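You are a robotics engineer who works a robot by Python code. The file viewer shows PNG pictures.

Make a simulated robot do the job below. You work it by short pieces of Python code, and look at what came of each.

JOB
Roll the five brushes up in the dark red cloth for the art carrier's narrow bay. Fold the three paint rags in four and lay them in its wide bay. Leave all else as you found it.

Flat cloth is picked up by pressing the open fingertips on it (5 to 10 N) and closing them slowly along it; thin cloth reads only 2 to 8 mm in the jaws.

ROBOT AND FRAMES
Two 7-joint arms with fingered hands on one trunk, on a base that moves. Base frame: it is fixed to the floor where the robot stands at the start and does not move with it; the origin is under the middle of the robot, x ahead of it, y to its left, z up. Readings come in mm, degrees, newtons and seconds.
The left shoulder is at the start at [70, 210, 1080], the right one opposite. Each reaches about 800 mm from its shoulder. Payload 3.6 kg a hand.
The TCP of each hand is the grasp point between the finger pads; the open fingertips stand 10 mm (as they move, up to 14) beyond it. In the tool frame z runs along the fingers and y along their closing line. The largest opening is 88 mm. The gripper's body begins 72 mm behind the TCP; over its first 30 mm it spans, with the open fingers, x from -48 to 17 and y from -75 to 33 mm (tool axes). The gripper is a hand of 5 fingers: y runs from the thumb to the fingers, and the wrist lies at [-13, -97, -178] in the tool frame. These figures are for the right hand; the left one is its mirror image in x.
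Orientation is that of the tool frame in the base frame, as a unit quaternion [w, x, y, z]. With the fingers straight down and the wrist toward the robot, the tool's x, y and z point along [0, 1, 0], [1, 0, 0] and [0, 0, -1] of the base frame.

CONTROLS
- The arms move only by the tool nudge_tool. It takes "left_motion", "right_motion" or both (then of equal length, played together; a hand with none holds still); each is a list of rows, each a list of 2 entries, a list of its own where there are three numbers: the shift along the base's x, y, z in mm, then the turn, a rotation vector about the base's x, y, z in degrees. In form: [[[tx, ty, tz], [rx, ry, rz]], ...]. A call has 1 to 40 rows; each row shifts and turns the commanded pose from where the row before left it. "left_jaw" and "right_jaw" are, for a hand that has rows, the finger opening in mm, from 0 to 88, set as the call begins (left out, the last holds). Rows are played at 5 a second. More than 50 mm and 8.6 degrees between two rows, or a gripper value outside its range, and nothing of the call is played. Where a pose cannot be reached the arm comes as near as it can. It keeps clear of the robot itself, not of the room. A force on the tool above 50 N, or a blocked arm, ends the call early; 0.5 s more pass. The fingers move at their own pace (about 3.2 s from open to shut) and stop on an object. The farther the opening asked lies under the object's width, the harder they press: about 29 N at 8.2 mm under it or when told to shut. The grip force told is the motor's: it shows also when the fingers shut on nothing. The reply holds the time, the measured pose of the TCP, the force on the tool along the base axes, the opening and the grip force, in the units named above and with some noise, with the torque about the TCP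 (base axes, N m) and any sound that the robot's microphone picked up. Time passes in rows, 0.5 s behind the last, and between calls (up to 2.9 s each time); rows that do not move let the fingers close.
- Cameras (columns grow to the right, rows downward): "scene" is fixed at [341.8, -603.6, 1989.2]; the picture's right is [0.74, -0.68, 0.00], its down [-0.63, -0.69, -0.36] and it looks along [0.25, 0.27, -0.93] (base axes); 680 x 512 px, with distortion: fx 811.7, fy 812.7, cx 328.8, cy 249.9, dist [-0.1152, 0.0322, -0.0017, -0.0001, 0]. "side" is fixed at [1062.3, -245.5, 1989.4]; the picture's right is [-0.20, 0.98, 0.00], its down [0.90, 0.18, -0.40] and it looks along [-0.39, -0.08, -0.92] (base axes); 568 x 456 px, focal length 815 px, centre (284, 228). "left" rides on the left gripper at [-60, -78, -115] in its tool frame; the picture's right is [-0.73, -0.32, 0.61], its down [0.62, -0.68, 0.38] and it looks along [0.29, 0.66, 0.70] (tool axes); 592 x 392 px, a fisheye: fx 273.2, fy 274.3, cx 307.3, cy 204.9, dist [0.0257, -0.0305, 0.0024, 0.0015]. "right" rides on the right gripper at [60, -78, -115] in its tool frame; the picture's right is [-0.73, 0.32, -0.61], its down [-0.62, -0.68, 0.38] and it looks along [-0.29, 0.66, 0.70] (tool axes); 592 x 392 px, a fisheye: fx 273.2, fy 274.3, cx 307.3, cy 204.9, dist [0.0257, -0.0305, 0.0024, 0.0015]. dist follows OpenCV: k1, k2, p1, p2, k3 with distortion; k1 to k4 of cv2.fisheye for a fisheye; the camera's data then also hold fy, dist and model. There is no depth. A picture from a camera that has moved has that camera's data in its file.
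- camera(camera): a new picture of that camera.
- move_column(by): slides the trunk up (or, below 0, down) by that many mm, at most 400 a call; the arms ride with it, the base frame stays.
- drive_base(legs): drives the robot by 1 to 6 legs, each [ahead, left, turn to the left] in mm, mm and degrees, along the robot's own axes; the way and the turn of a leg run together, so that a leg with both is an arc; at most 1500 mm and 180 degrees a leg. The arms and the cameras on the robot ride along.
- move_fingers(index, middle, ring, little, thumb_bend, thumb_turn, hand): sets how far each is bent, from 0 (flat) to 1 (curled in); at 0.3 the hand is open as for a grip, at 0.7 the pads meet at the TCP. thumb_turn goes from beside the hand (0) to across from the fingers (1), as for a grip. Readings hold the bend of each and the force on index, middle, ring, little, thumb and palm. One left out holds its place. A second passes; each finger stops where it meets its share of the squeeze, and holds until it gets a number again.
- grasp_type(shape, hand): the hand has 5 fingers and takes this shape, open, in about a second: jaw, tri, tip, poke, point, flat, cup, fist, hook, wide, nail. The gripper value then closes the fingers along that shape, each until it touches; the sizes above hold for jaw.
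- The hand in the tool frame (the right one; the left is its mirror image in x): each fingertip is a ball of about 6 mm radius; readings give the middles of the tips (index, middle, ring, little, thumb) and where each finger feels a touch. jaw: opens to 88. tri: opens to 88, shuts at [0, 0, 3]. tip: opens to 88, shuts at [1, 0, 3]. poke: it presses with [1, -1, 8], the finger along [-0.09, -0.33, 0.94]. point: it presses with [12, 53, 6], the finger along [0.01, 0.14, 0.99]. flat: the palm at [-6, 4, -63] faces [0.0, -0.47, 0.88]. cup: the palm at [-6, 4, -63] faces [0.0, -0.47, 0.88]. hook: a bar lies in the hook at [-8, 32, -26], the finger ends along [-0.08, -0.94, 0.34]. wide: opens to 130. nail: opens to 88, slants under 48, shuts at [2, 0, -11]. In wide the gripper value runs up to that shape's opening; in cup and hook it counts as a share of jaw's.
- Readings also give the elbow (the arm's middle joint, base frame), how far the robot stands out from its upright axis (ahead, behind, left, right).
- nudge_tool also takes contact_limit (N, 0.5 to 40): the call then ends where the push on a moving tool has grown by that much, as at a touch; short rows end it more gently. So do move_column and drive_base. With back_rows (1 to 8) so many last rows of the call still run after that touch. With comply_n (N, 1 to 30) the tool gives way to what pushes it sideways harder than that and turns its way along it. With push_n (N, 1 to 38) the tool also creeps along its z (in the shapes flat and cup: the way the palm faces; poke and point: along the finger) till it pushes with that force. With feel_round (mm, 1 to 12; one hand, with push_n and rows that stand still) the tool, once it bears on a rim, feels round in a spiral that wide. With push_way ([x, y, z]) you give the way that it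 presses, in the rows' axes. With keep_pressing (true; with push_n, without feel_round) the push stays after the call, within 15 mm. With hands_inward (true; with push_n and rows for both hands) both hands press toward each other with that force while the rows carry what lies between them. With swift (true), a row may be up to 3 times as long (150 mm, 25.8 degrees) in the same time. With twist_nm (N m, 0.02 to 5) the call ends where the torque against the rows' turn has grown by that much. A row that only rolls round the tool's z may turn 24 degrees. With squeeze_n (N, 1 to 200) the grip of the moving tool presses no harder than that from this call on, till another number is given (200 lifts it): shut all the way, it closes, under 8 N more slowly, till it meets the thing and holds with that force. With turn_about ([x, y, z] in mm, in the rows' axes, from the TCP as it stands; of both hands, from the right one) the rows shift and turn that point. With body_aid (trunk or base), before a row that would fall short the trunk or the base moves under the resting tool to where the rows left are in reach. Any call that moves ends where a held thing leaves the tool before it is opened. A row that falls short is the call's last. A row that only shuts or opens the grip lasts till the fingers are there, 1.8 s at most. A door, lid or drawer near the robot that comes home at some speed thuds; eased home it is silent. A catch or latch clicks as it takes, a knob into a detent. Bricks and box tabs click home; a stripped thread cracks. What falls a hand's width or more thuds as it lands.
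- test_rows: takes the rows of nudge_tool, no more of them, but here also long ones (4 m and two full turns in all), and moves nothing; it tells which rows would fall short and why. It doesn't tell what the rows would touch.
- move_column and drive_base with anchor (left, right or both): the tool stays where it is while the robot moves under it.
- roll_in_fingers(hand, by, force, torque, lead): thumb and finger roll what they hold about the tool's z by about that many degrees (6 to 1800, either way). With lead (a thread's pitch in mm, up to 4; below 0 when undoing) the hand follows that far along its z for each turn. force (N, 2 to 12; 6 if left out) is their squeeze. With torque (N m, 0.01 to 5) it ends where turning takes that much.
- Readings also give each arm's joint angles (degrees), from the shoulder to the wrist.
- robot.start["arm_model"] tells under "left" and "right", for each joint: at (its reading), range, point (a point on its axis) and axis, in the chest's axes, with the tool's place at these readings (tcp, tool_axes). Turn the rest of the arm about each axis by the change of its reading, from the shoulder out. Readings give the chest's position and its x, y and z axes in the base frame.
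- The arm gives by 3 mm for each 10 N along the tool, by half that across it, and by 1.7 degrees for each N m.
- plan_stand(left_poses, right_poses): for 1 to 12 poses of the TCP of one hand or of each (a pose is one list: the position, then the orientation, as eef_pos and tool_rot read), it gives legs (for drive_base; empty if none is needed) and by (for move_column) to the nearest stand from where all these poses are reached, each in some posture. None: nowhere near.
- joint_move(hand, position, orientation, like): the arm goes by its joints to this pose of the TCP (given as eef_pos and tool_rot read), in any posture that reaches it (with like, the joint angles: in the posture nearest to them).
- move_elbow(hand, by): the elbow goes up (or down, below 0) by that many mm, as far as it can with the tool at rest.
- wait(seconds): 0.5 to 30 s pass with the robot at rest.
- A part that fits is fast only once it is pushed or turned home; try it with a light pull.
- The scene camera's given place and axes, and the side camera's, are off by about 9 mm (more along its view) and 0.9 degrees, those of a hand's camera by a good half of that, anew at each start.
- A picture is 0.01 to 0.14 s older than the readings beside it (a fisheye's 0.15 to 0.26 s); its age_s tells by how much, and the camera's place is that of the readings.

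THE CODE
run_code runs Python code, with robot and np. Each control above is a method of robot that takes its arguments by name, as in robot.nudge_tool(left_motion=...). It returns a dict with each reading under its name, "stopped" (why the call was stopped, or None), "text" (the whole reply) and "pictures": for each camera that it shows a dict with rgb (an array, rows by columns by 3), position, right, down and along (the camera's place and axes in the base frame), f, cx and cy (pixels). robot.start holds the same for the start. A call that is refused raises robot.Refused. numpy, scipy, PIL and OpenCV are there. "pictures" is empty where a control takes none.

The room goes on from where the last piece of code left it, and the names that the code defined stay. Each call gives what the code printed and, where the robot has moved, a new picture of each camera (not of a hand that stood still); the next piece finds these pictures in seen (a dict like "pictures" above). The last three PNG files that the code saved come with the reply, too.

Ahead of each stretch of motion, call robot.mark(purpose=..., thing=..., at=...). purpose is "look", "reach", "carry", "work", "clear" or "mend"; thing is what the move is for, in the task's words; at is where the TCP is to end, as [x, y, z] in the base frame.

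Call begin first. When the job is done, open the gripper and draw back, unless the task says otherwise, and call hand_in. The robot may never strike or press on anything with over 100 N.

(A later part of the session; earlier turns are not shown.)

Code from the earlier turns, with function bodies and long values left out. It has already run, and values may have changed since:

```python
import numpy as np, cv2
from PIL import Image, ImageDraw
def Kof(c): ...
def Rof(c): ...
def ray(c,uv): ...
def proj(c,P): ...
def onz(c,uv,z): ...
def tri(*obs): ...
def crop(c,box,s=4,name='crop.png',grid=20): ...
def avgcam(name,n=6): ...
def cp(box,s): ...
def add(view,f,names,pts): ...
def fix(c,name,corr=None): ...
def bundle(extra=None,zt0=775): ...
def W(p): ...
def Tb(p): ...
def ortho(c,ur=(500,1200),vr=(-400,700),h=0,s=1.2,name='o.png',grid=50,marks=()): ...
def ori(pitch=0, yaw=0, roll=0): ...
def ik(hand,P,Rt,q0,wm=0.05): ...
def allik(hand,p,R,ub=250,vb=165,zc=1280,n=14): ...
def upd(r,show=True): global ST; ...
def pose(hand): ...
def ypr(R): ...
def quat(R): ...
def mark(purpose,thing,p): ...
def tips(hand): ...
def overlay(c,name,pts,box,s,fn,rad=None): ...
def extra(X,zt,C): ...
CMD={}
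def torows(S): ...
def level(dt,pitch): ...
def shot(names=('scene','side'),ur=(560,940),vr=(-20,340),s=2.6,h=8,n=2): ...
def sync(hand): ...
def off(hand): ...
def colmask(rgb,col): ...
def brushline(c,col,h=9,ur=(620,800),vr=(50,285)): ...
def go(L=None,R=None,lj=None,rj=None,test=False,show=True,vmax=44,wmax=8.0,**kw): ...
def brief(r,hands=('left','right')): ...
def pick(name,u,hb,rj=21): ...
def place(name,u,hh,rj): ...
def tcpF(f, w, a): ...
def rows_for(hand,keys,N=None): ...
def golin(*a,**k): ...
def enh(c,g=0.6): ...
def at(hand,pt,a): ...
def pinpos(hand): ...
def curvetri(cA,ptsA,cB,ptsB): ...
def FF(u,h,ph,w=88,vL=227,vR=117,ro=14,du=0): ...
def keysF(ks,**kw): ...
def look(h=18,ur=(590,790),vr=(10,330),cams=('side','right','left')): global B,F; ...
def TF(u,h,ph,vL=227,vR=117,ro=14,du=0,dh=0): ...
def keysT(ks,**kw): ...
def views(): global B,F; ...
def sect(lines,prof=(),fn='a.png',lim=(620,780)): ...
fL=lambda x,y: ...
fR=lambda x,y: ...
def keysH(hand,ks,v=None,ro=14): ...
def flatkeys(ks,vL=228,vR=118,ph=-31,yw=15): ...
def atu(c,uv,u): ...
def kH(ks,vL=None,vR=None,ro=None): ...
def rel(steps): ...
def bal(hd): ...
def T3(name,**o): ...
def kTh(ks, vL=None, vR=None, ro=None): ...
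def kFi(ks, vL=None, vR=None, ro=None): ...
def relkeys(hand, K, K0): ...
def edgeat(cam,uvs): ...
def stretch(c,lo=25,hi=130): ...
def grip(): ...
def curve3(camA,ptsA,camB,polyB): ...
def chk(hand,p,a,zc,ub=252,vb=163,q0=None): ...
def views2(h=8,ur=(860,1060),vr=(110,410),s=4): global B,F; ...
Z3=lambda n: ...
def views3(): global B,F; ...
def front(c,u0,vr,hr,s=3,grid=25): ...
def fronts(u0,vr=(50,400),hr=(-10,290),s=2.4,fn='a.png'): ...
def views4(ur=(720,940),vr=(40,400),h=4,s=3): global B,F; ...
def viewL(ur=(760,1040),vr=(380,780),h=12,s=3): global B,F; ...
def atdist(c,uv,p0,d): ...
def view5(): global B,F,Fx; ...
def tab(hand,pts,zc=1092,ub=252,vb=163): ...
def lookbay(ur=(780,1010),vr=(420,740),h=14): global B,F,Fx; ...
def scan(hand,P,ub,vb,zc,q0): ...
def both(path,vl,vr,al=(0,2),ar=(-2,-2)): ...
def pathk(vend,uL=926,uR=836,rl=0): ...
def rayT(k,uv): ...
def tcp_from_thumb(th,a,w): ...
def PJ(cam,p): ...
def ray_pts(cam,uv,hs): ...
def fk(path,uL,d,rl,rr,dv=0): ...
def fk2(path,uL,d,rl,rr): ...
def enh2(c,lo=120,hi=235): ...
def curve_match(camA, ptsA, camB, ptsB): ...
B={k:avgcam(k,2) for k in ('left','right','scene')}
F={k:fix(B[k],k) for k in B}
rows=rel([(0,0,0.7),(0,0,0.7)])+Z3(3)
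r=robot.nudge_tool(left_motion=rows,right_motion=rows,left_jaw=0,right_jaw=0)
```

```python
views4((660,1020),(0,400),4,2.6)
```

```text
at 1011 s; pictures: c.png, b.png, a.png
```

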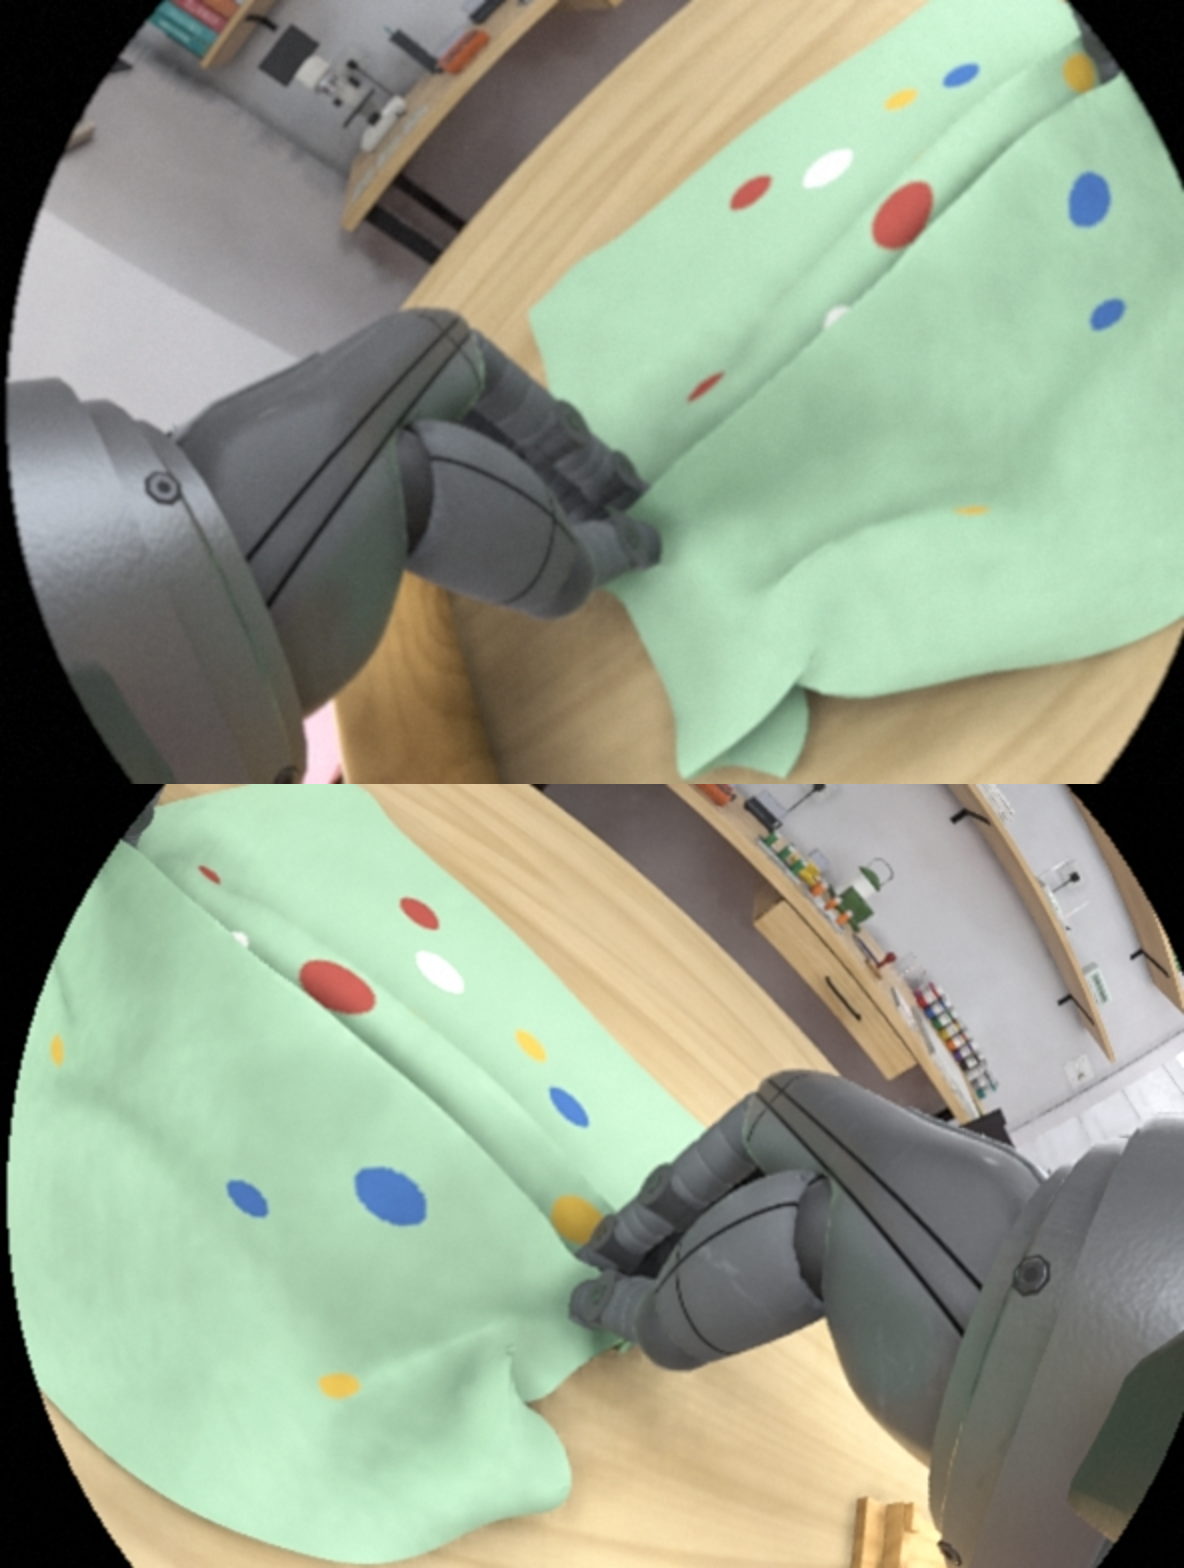

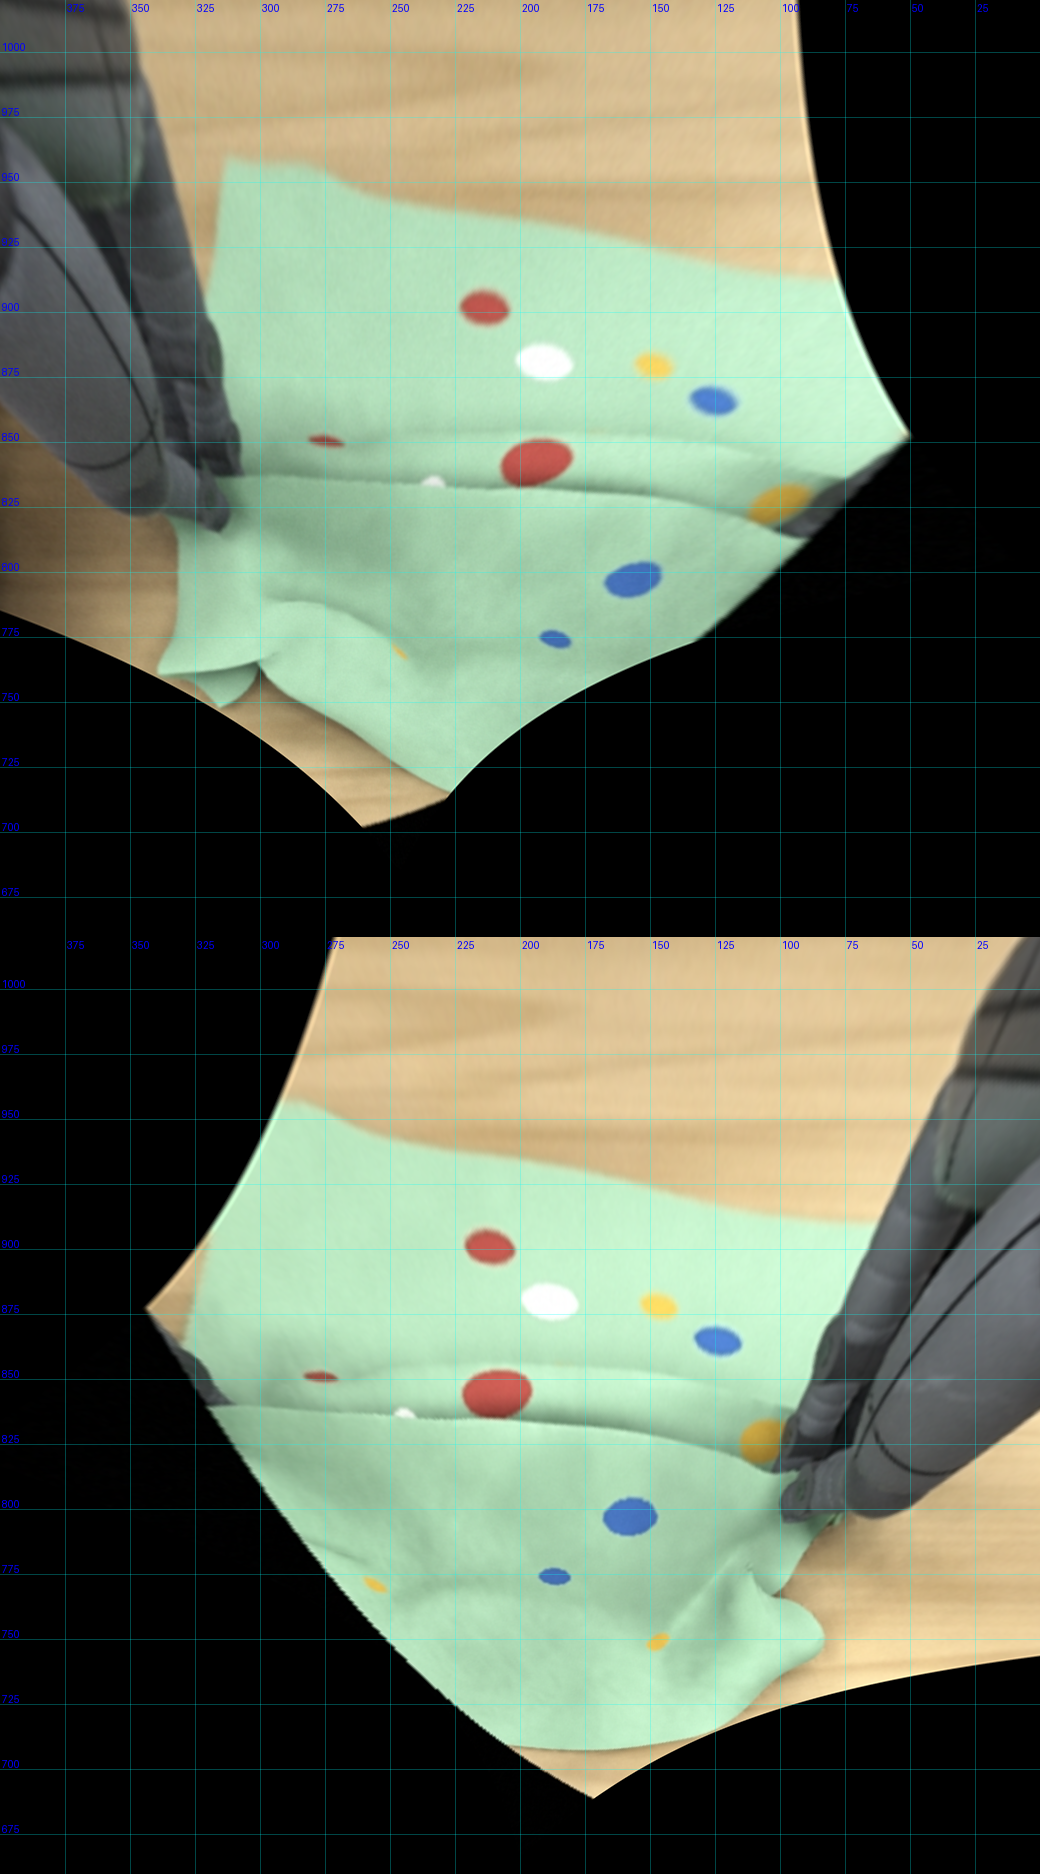

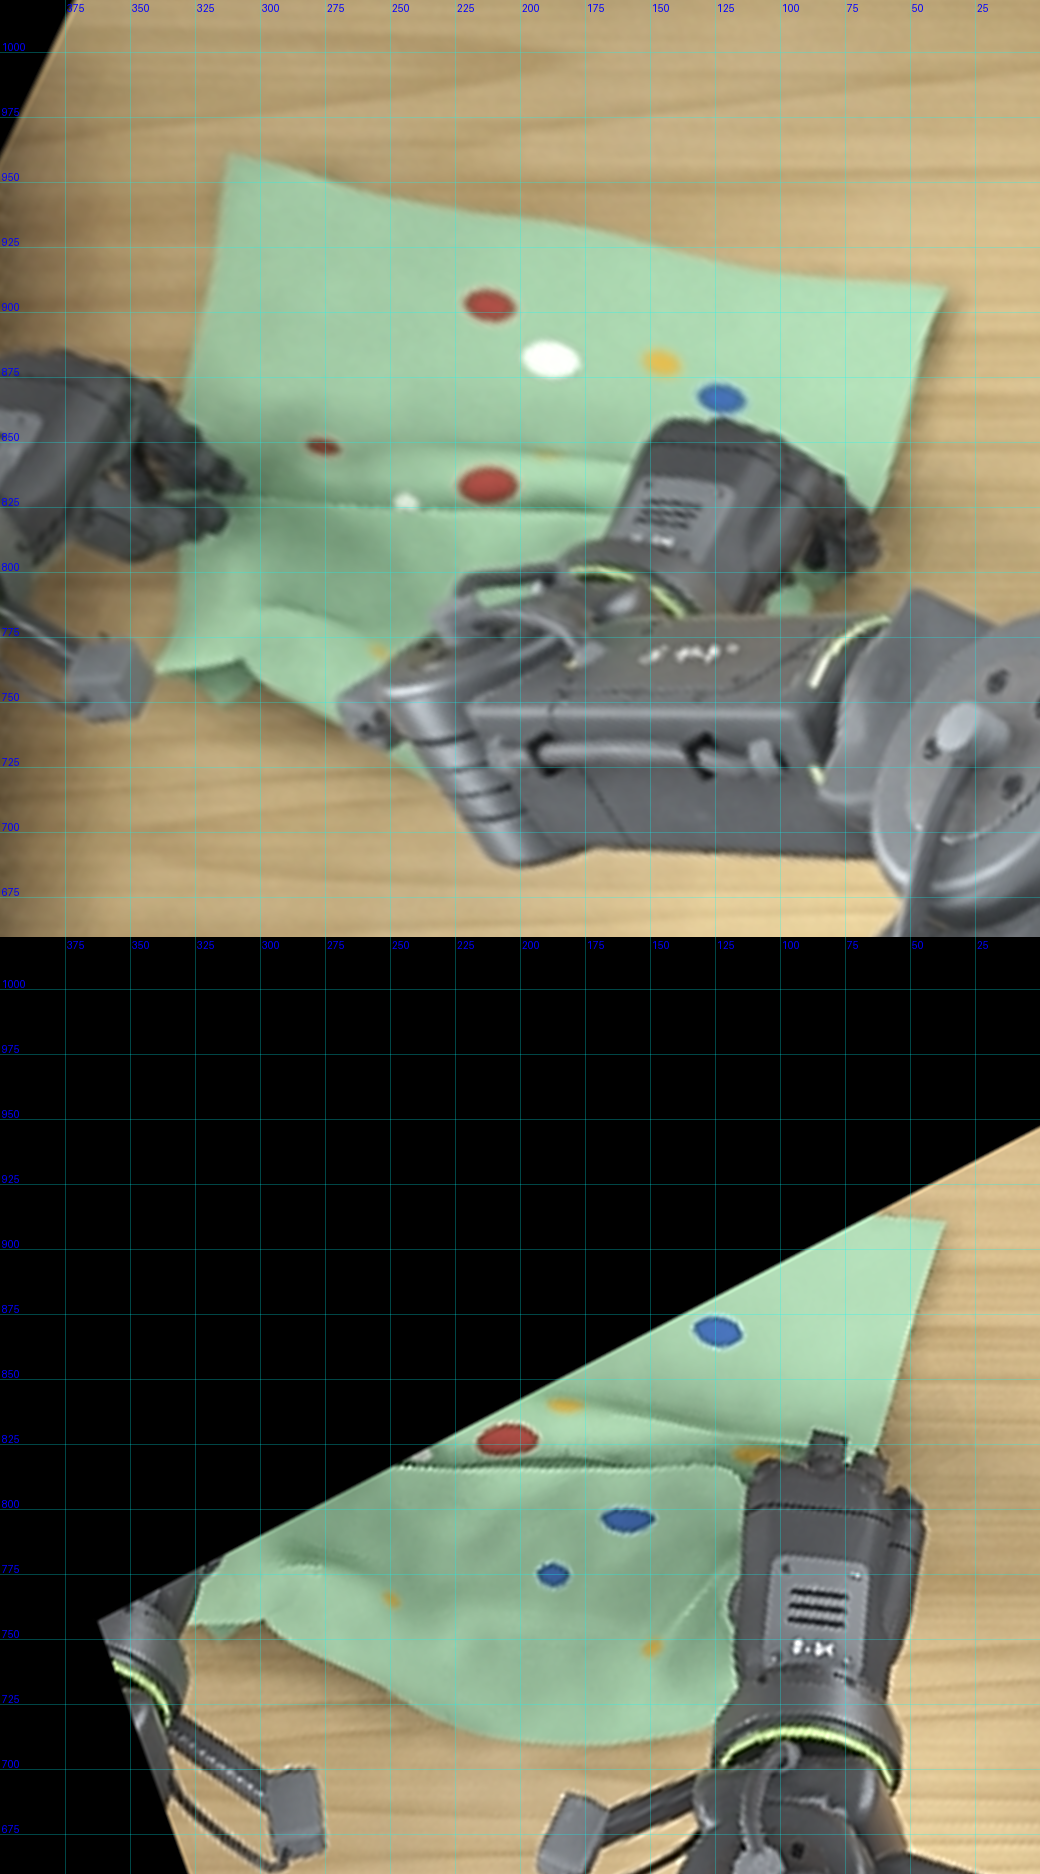

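```python
mark('work','green paint rag',(785,320,165))
Lk=[(1,(825.5,315.7,20),(-1.6,-5.8,0)),(3,(823,316.5,46),(-1,-5,0)),(6,(808,318,105),(0,-3,0)),(9,(790,320,155),(0,-1,0)),(10.5,(786,320,166),(0,0,0))]
Rk=[(1,(803.6,96.3,19),(-1.6,-6,0.2)),(3,(803,96.5,45),(-1,-5,0)),(6,(797,97,104),(0,-3,0)),(9,(788,98,154),(0,-1,0)),(10.5,(786,98,165),(0,0,0))]
r=go(L=Lk,R=Rk,test=True)
if 'every row' in r['text']:
    r=go(L=Lk,R=Rk,lj=0,rj=0)
    views3()
```

```text
10 every row is in reach
left fingertips at the last pose, as now bent (base frame): [[848.0, 65.0, 958.0], [851.0, 80.0, 958.0], [852.0, 94.0, 961.0], [856.0, 106.0, 972.0], [838.0, 73.0, 960.0]]
right fingertips at the last pose, as now bent (base frame): [[785.0, -136.0, 957.0], [777.0, -149.0, 959.0], [771.0, -161.0, 961.0], [769.0, -174.0, 971.0], [774.0, -137.0, 960.0]]
t 1013.5 stopped None
 L p [786.2 320.  166. ] pyr [-0.2 -0.2  0. ] F [ 0.3 -0.1 -0.2] w 0.0 g 29.3 ff [0.0, 0.0, 0.1, 0.1, 0.1, 0.0] q [92, 48, -103, 125, 47, -74, 86] touch None
 R p [786.2  98.5 165. ] pyr [ 0.1 -0.3  0.1] F [ 0.4 -0.4 -0.9] w 0.0 g 29.1 ff [0.0, 0.0, 0.0, 0.0, 0.1, 0.1] q [104, 36, -116, 122, 51, -70, 98] touch None
at 1015 s; pictures: scene, right, left, side, c.png, a.png
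```

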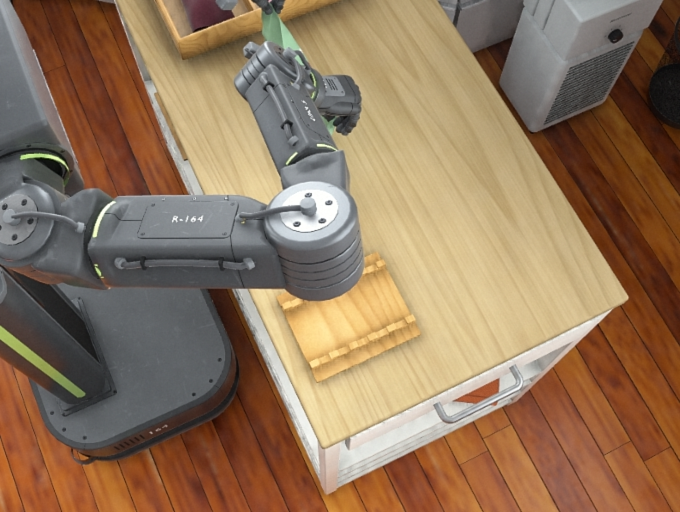

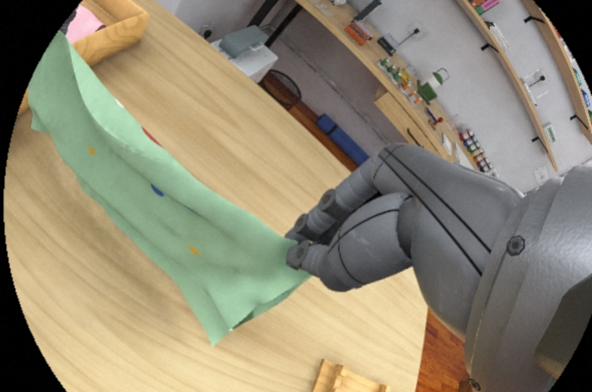

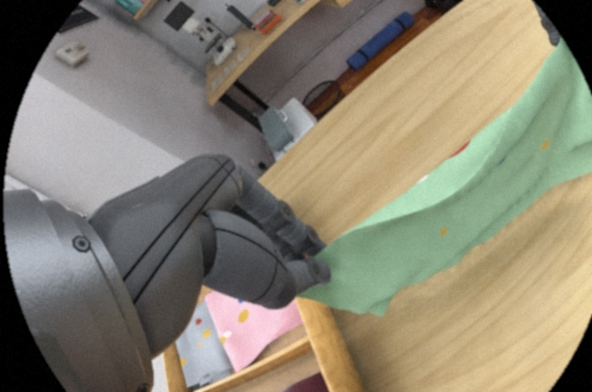

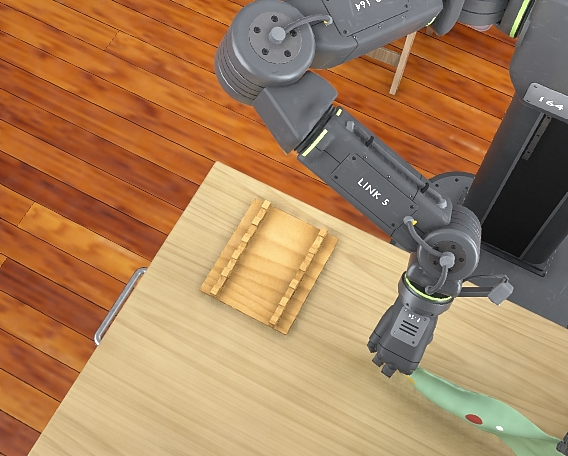

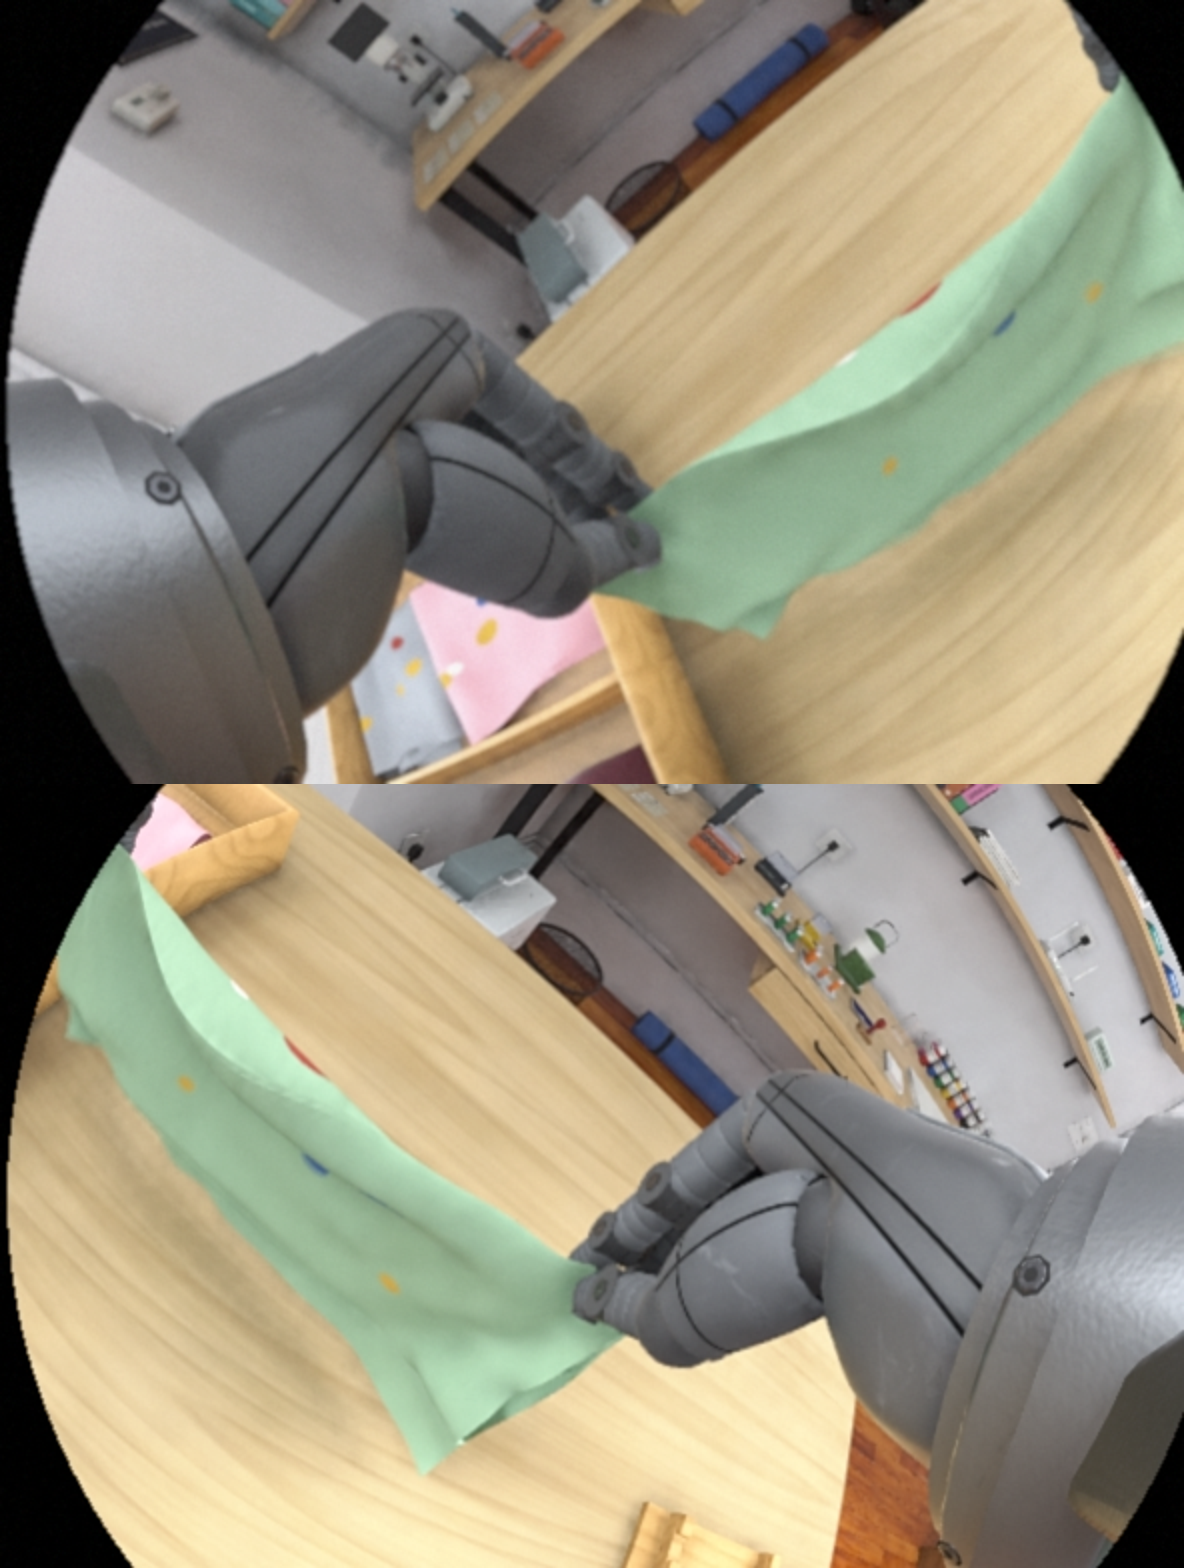

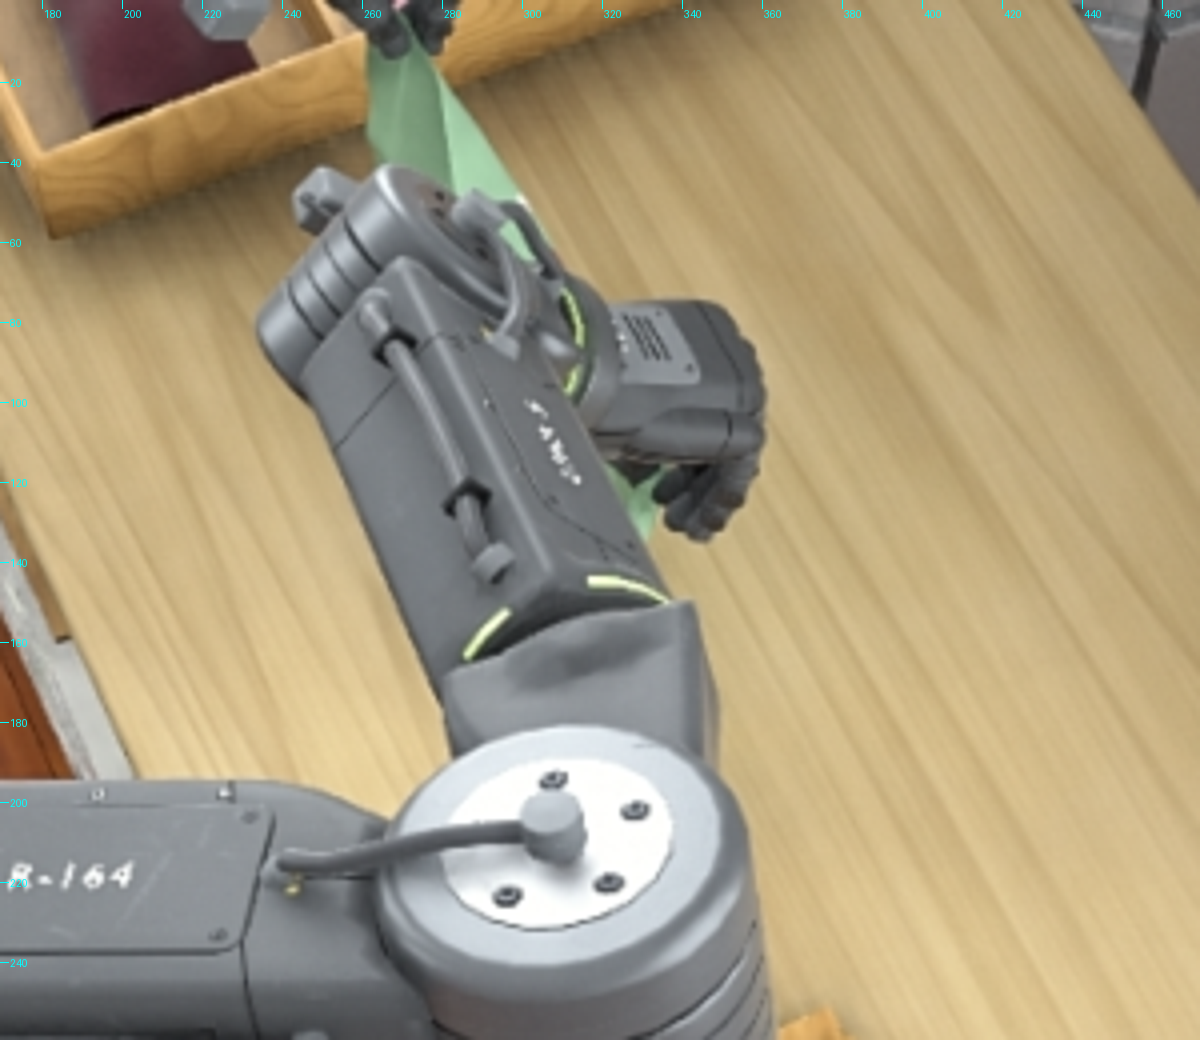

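```python
def vortho(c,u,vr,hr,s=3,grid=25):
    hs=np.arange(hr[1],hr[0],-1/s); vs=np.arange(vr[1],vr[0],-1/s)
    H,V=np.meshgrid(hs,vs,indexing='ij')
    Pw=W(np.c_[np.full(H.size,u),V.ravel(),H.ravel()])
    uv=proj(c,Pw).reshape(H.shape+(2,)).astype(np.float32)
    img=cv2.remap(c['rgb'],uv[...,0],uv[...,1],cv2.INTER_CUBIC)
    im=Image.fromarray(img); d=ImageDraw.Draw(im,'RGBA')
    for h in range(int(np.ceil(hr[0]/grid))*grid,hr[1],grid):
        y=(hr[1]-h)*s; d.line([(0,y),(im.width,y)],fill=(0,255,255,70)); d.text((2,y-11),str(h),fill='blue')
    for v in range(int(np.ceil(vr[0]/grid))*grid,vr[1],grid):
        x=(vr[1]-v)*s; d.line([(x,0),(x,im.height)],fill=(0,255,255,70)); d.text((x+2,2),str(v),fill='blue')
    return im
a=[vortho(F[k],784,(30,390),(-20,200),3) for k in ('left','right')]
im=Image.new('RGB',(a[0].width,a[0].height*2)); im.paste(a[0],(0,0)); im.paste(a[1],(0,a[0].height)); im.save('a.png')
crop(enh2(B['right'],120,255),(130,180,350,360),6,'b.png',20)
crop(enh2(B['left'],100,230),(280,130,592,340),4,'c.png',20)
```

```text
at 1015 s; pictures: a.png, b.png, c.png
```

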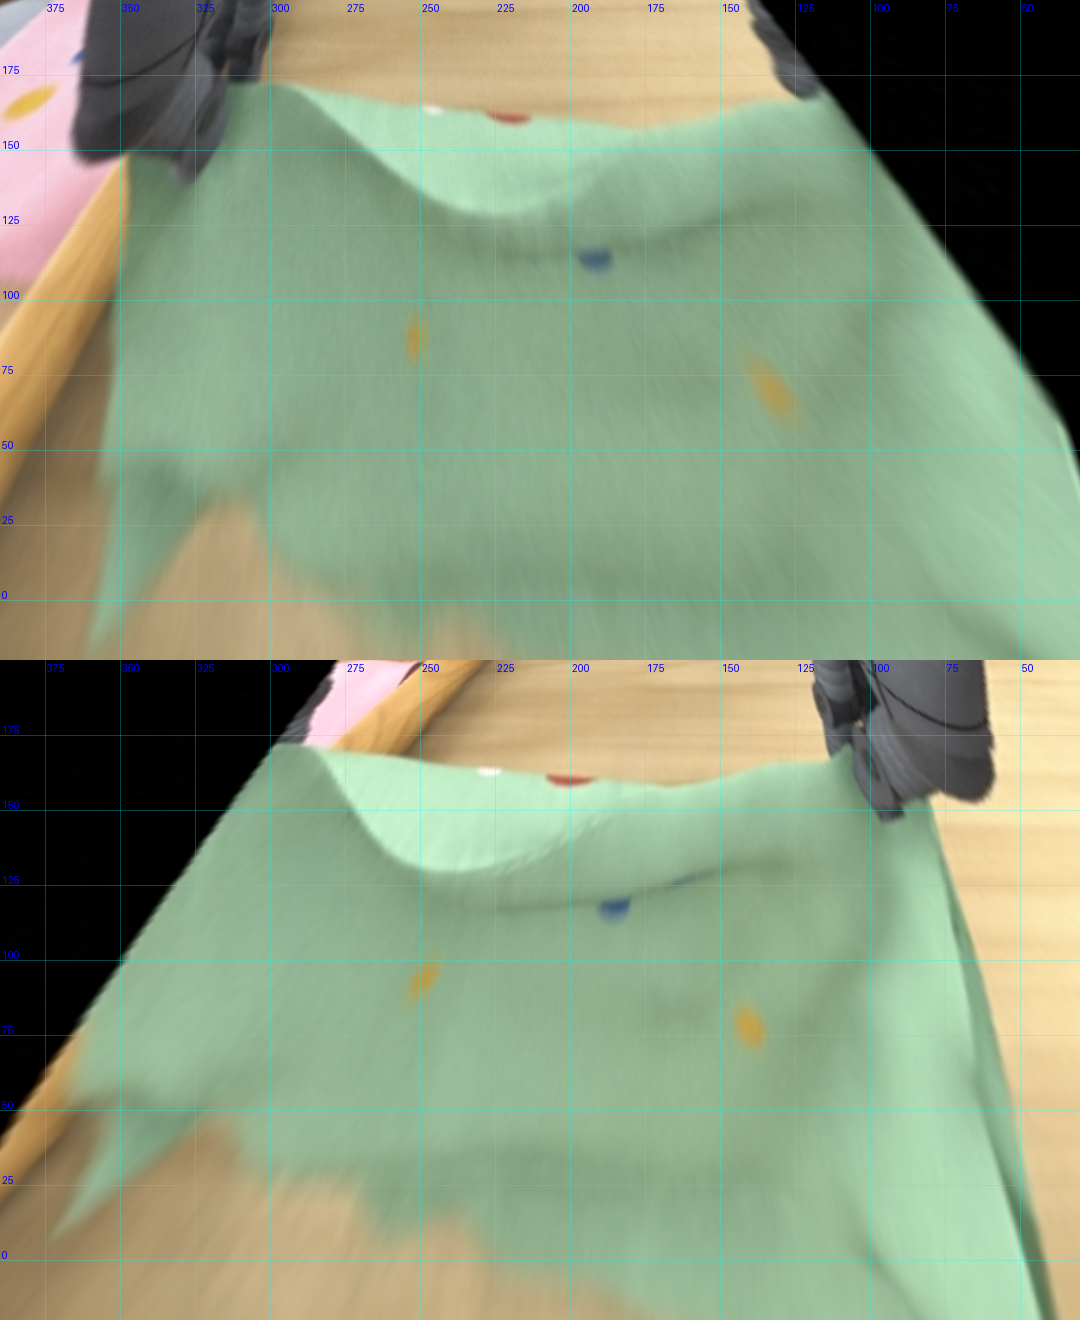

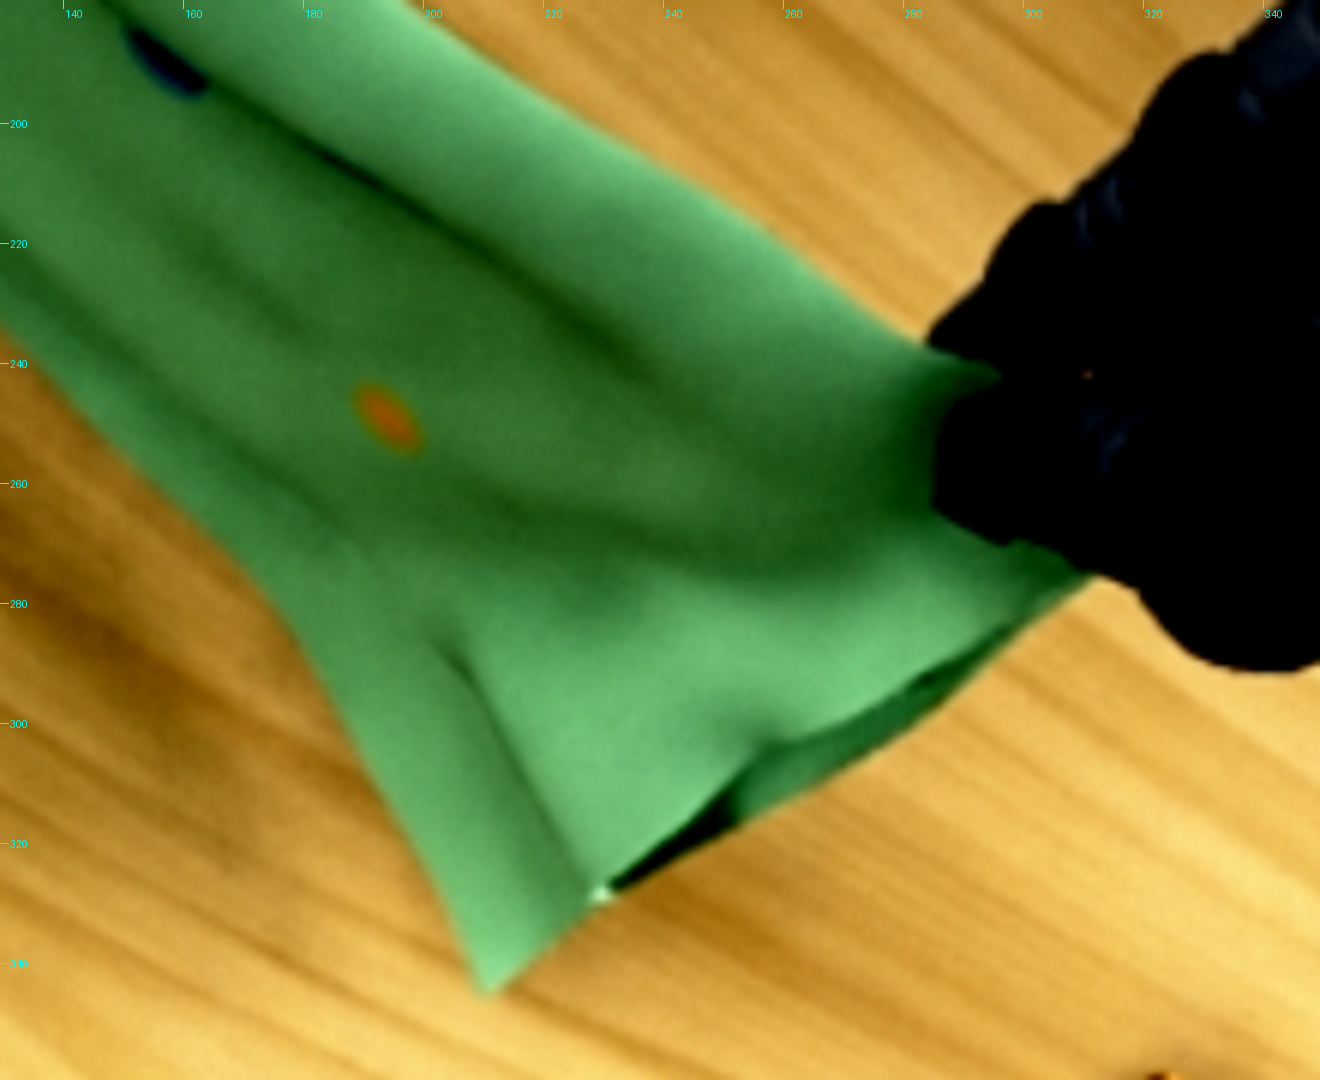

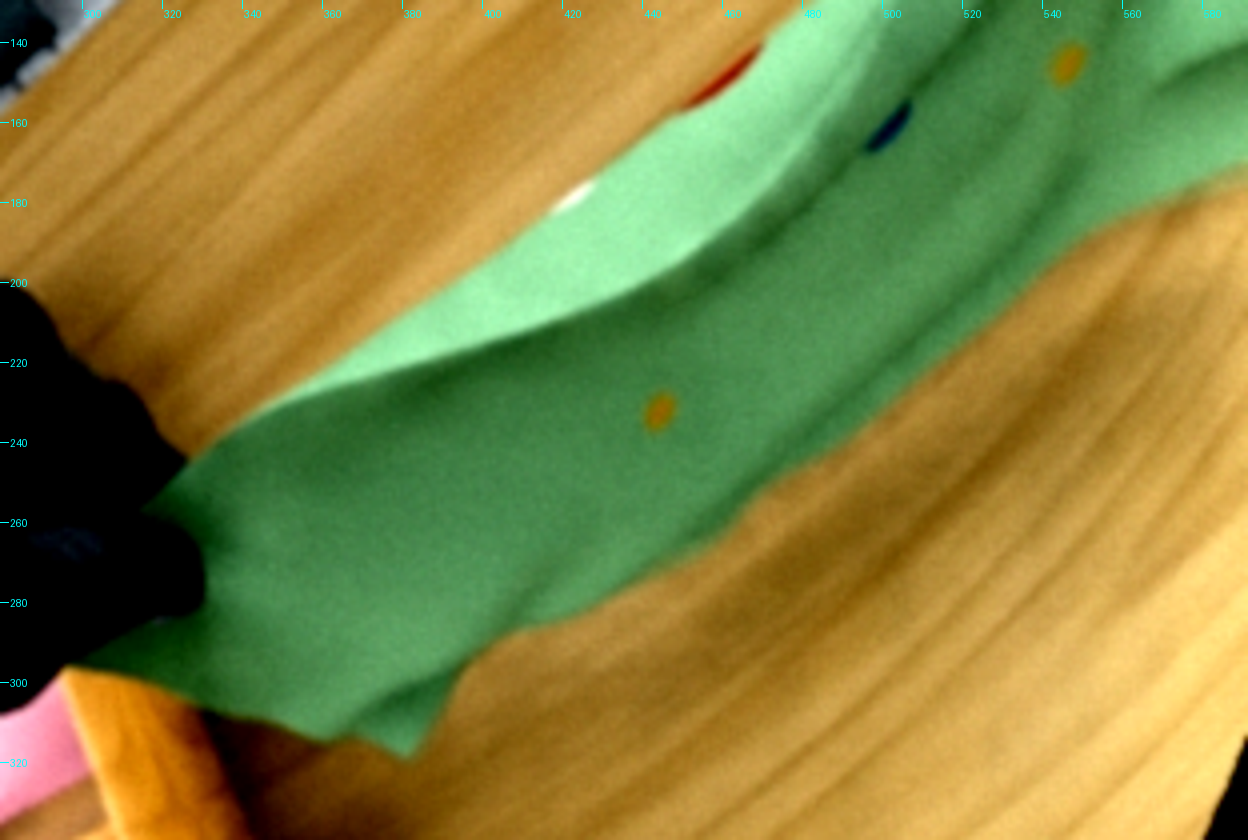

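```python
Fx=F
crop(enh2(B['right'],100,240),(10,20,150,200),7,'b.png',10)
crop(enh2(B['left'],100,230),(480,20,592,200),7,'c.png',10)
crop(B['side'],(380,340,568,456),7,'a.png',10)
```

```text
at 1015 s; pictures: b.png, c.png, a.png
```

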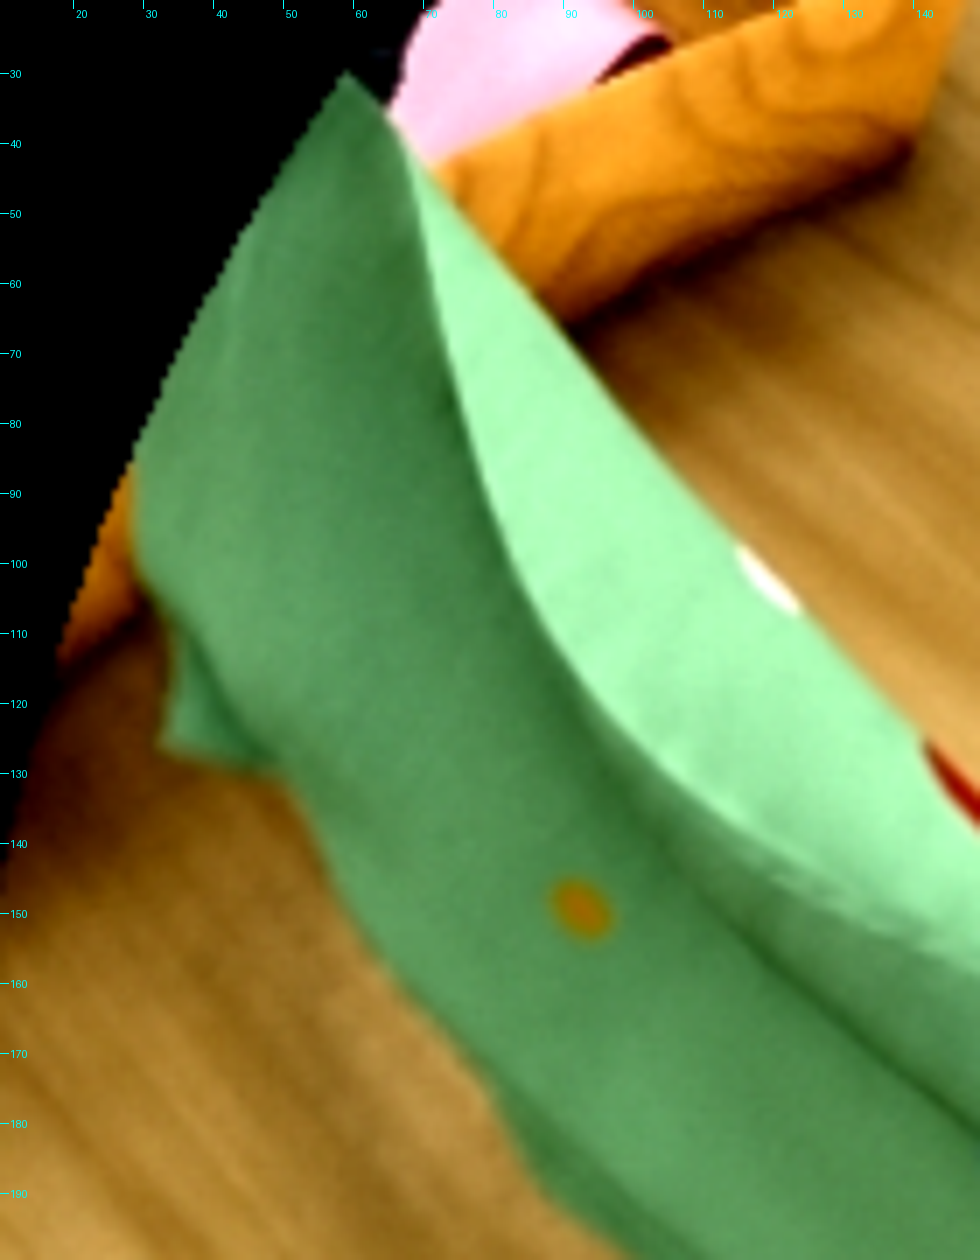

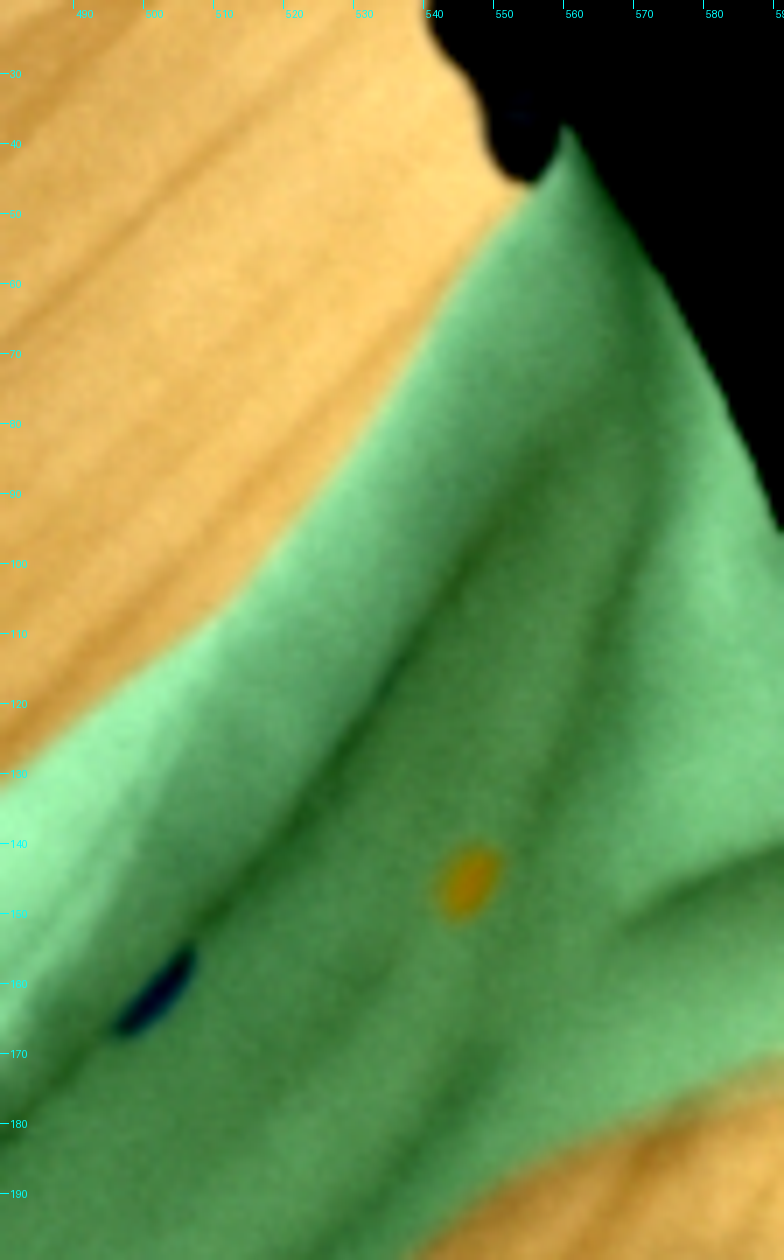

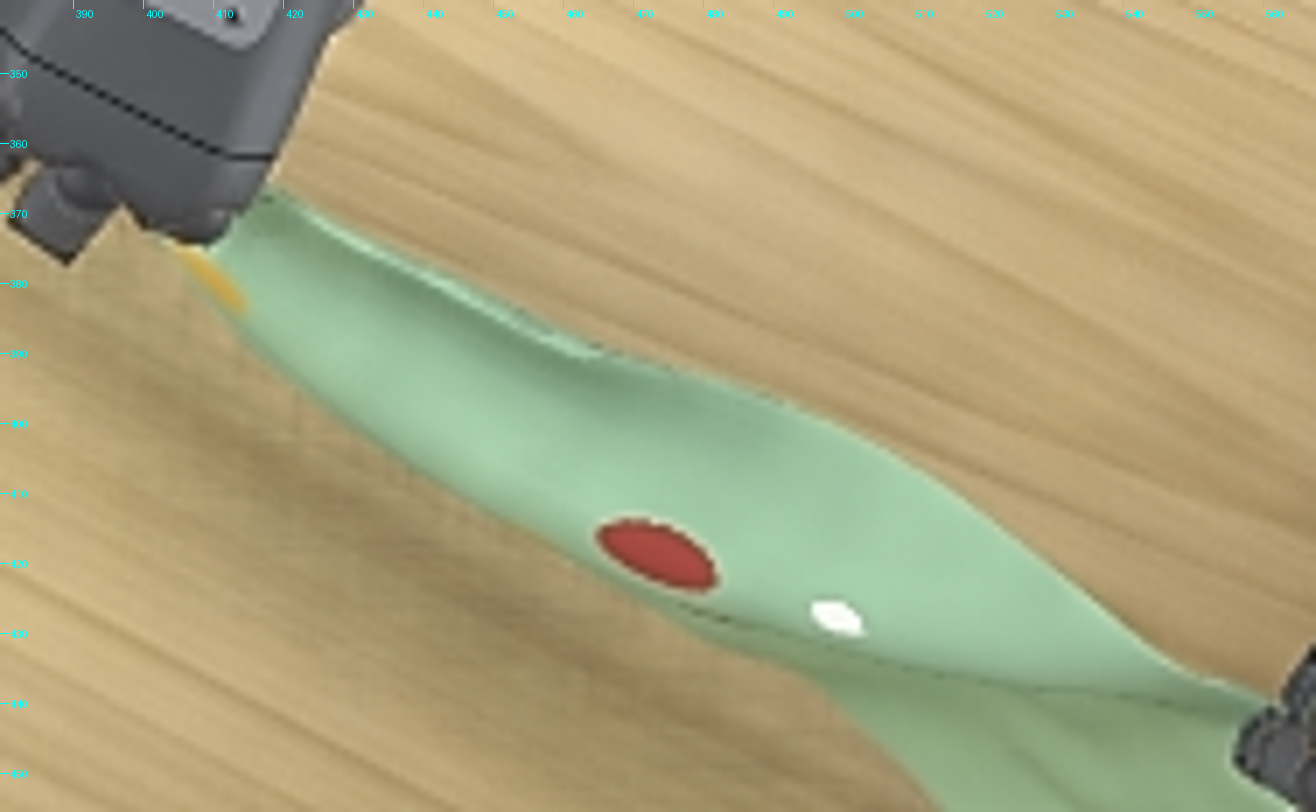

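```python
T3('near-left corner',left=(381,319),right=(32.5,126))
T3('left edge bend',left=(361,315),right=(29,101))
T3('yellow small L',left=(444.5,232),right=(92.5,149.5))
T3('yellow small R',left=(546.5,145.5),right=(194,249))
T3('blue small',left=(502,161.5),right=(157,190))
T3('white',left=(423,178),right=(119,102.5),side=(497.5,427.5))
T3('red',left=(460,149),side=(473,419))
T3('notch',left=(396,296),right=(50,131))
for h in (10,20,30,40,50,60):
    print(h,'R corner',Tb(ray_pts(F['right'],[(211,345)],h+0)[0]).round(0) if False else None)
```

```text
near-left corner [767.5 338.1  52.4] [2.2, 2.2]
left edge bend [770.5 341.   83.2] [1.3, 1.3]
yellow small L [782.2 251.2  90.7] [1.0, 1.0]
yellow small R [777.5 141.2  86.7] [1.1, 1.1]
blue small [786.3 187.6 106.9] [1.0, 1.0]
white [799.3 242.2 137.9] [0.3, 1.1, 1.3]
red [802.  210.1 129.9] [0.2, 0.2]
notch [776.4 314.9  57.2] [2.3, 2.3]
10 R corner None
20 R corner None
30 R corner None
40 R corner None
50 R corner None
60 R corner None
at 1015 s; pictures: none, as the robot has not moved
```

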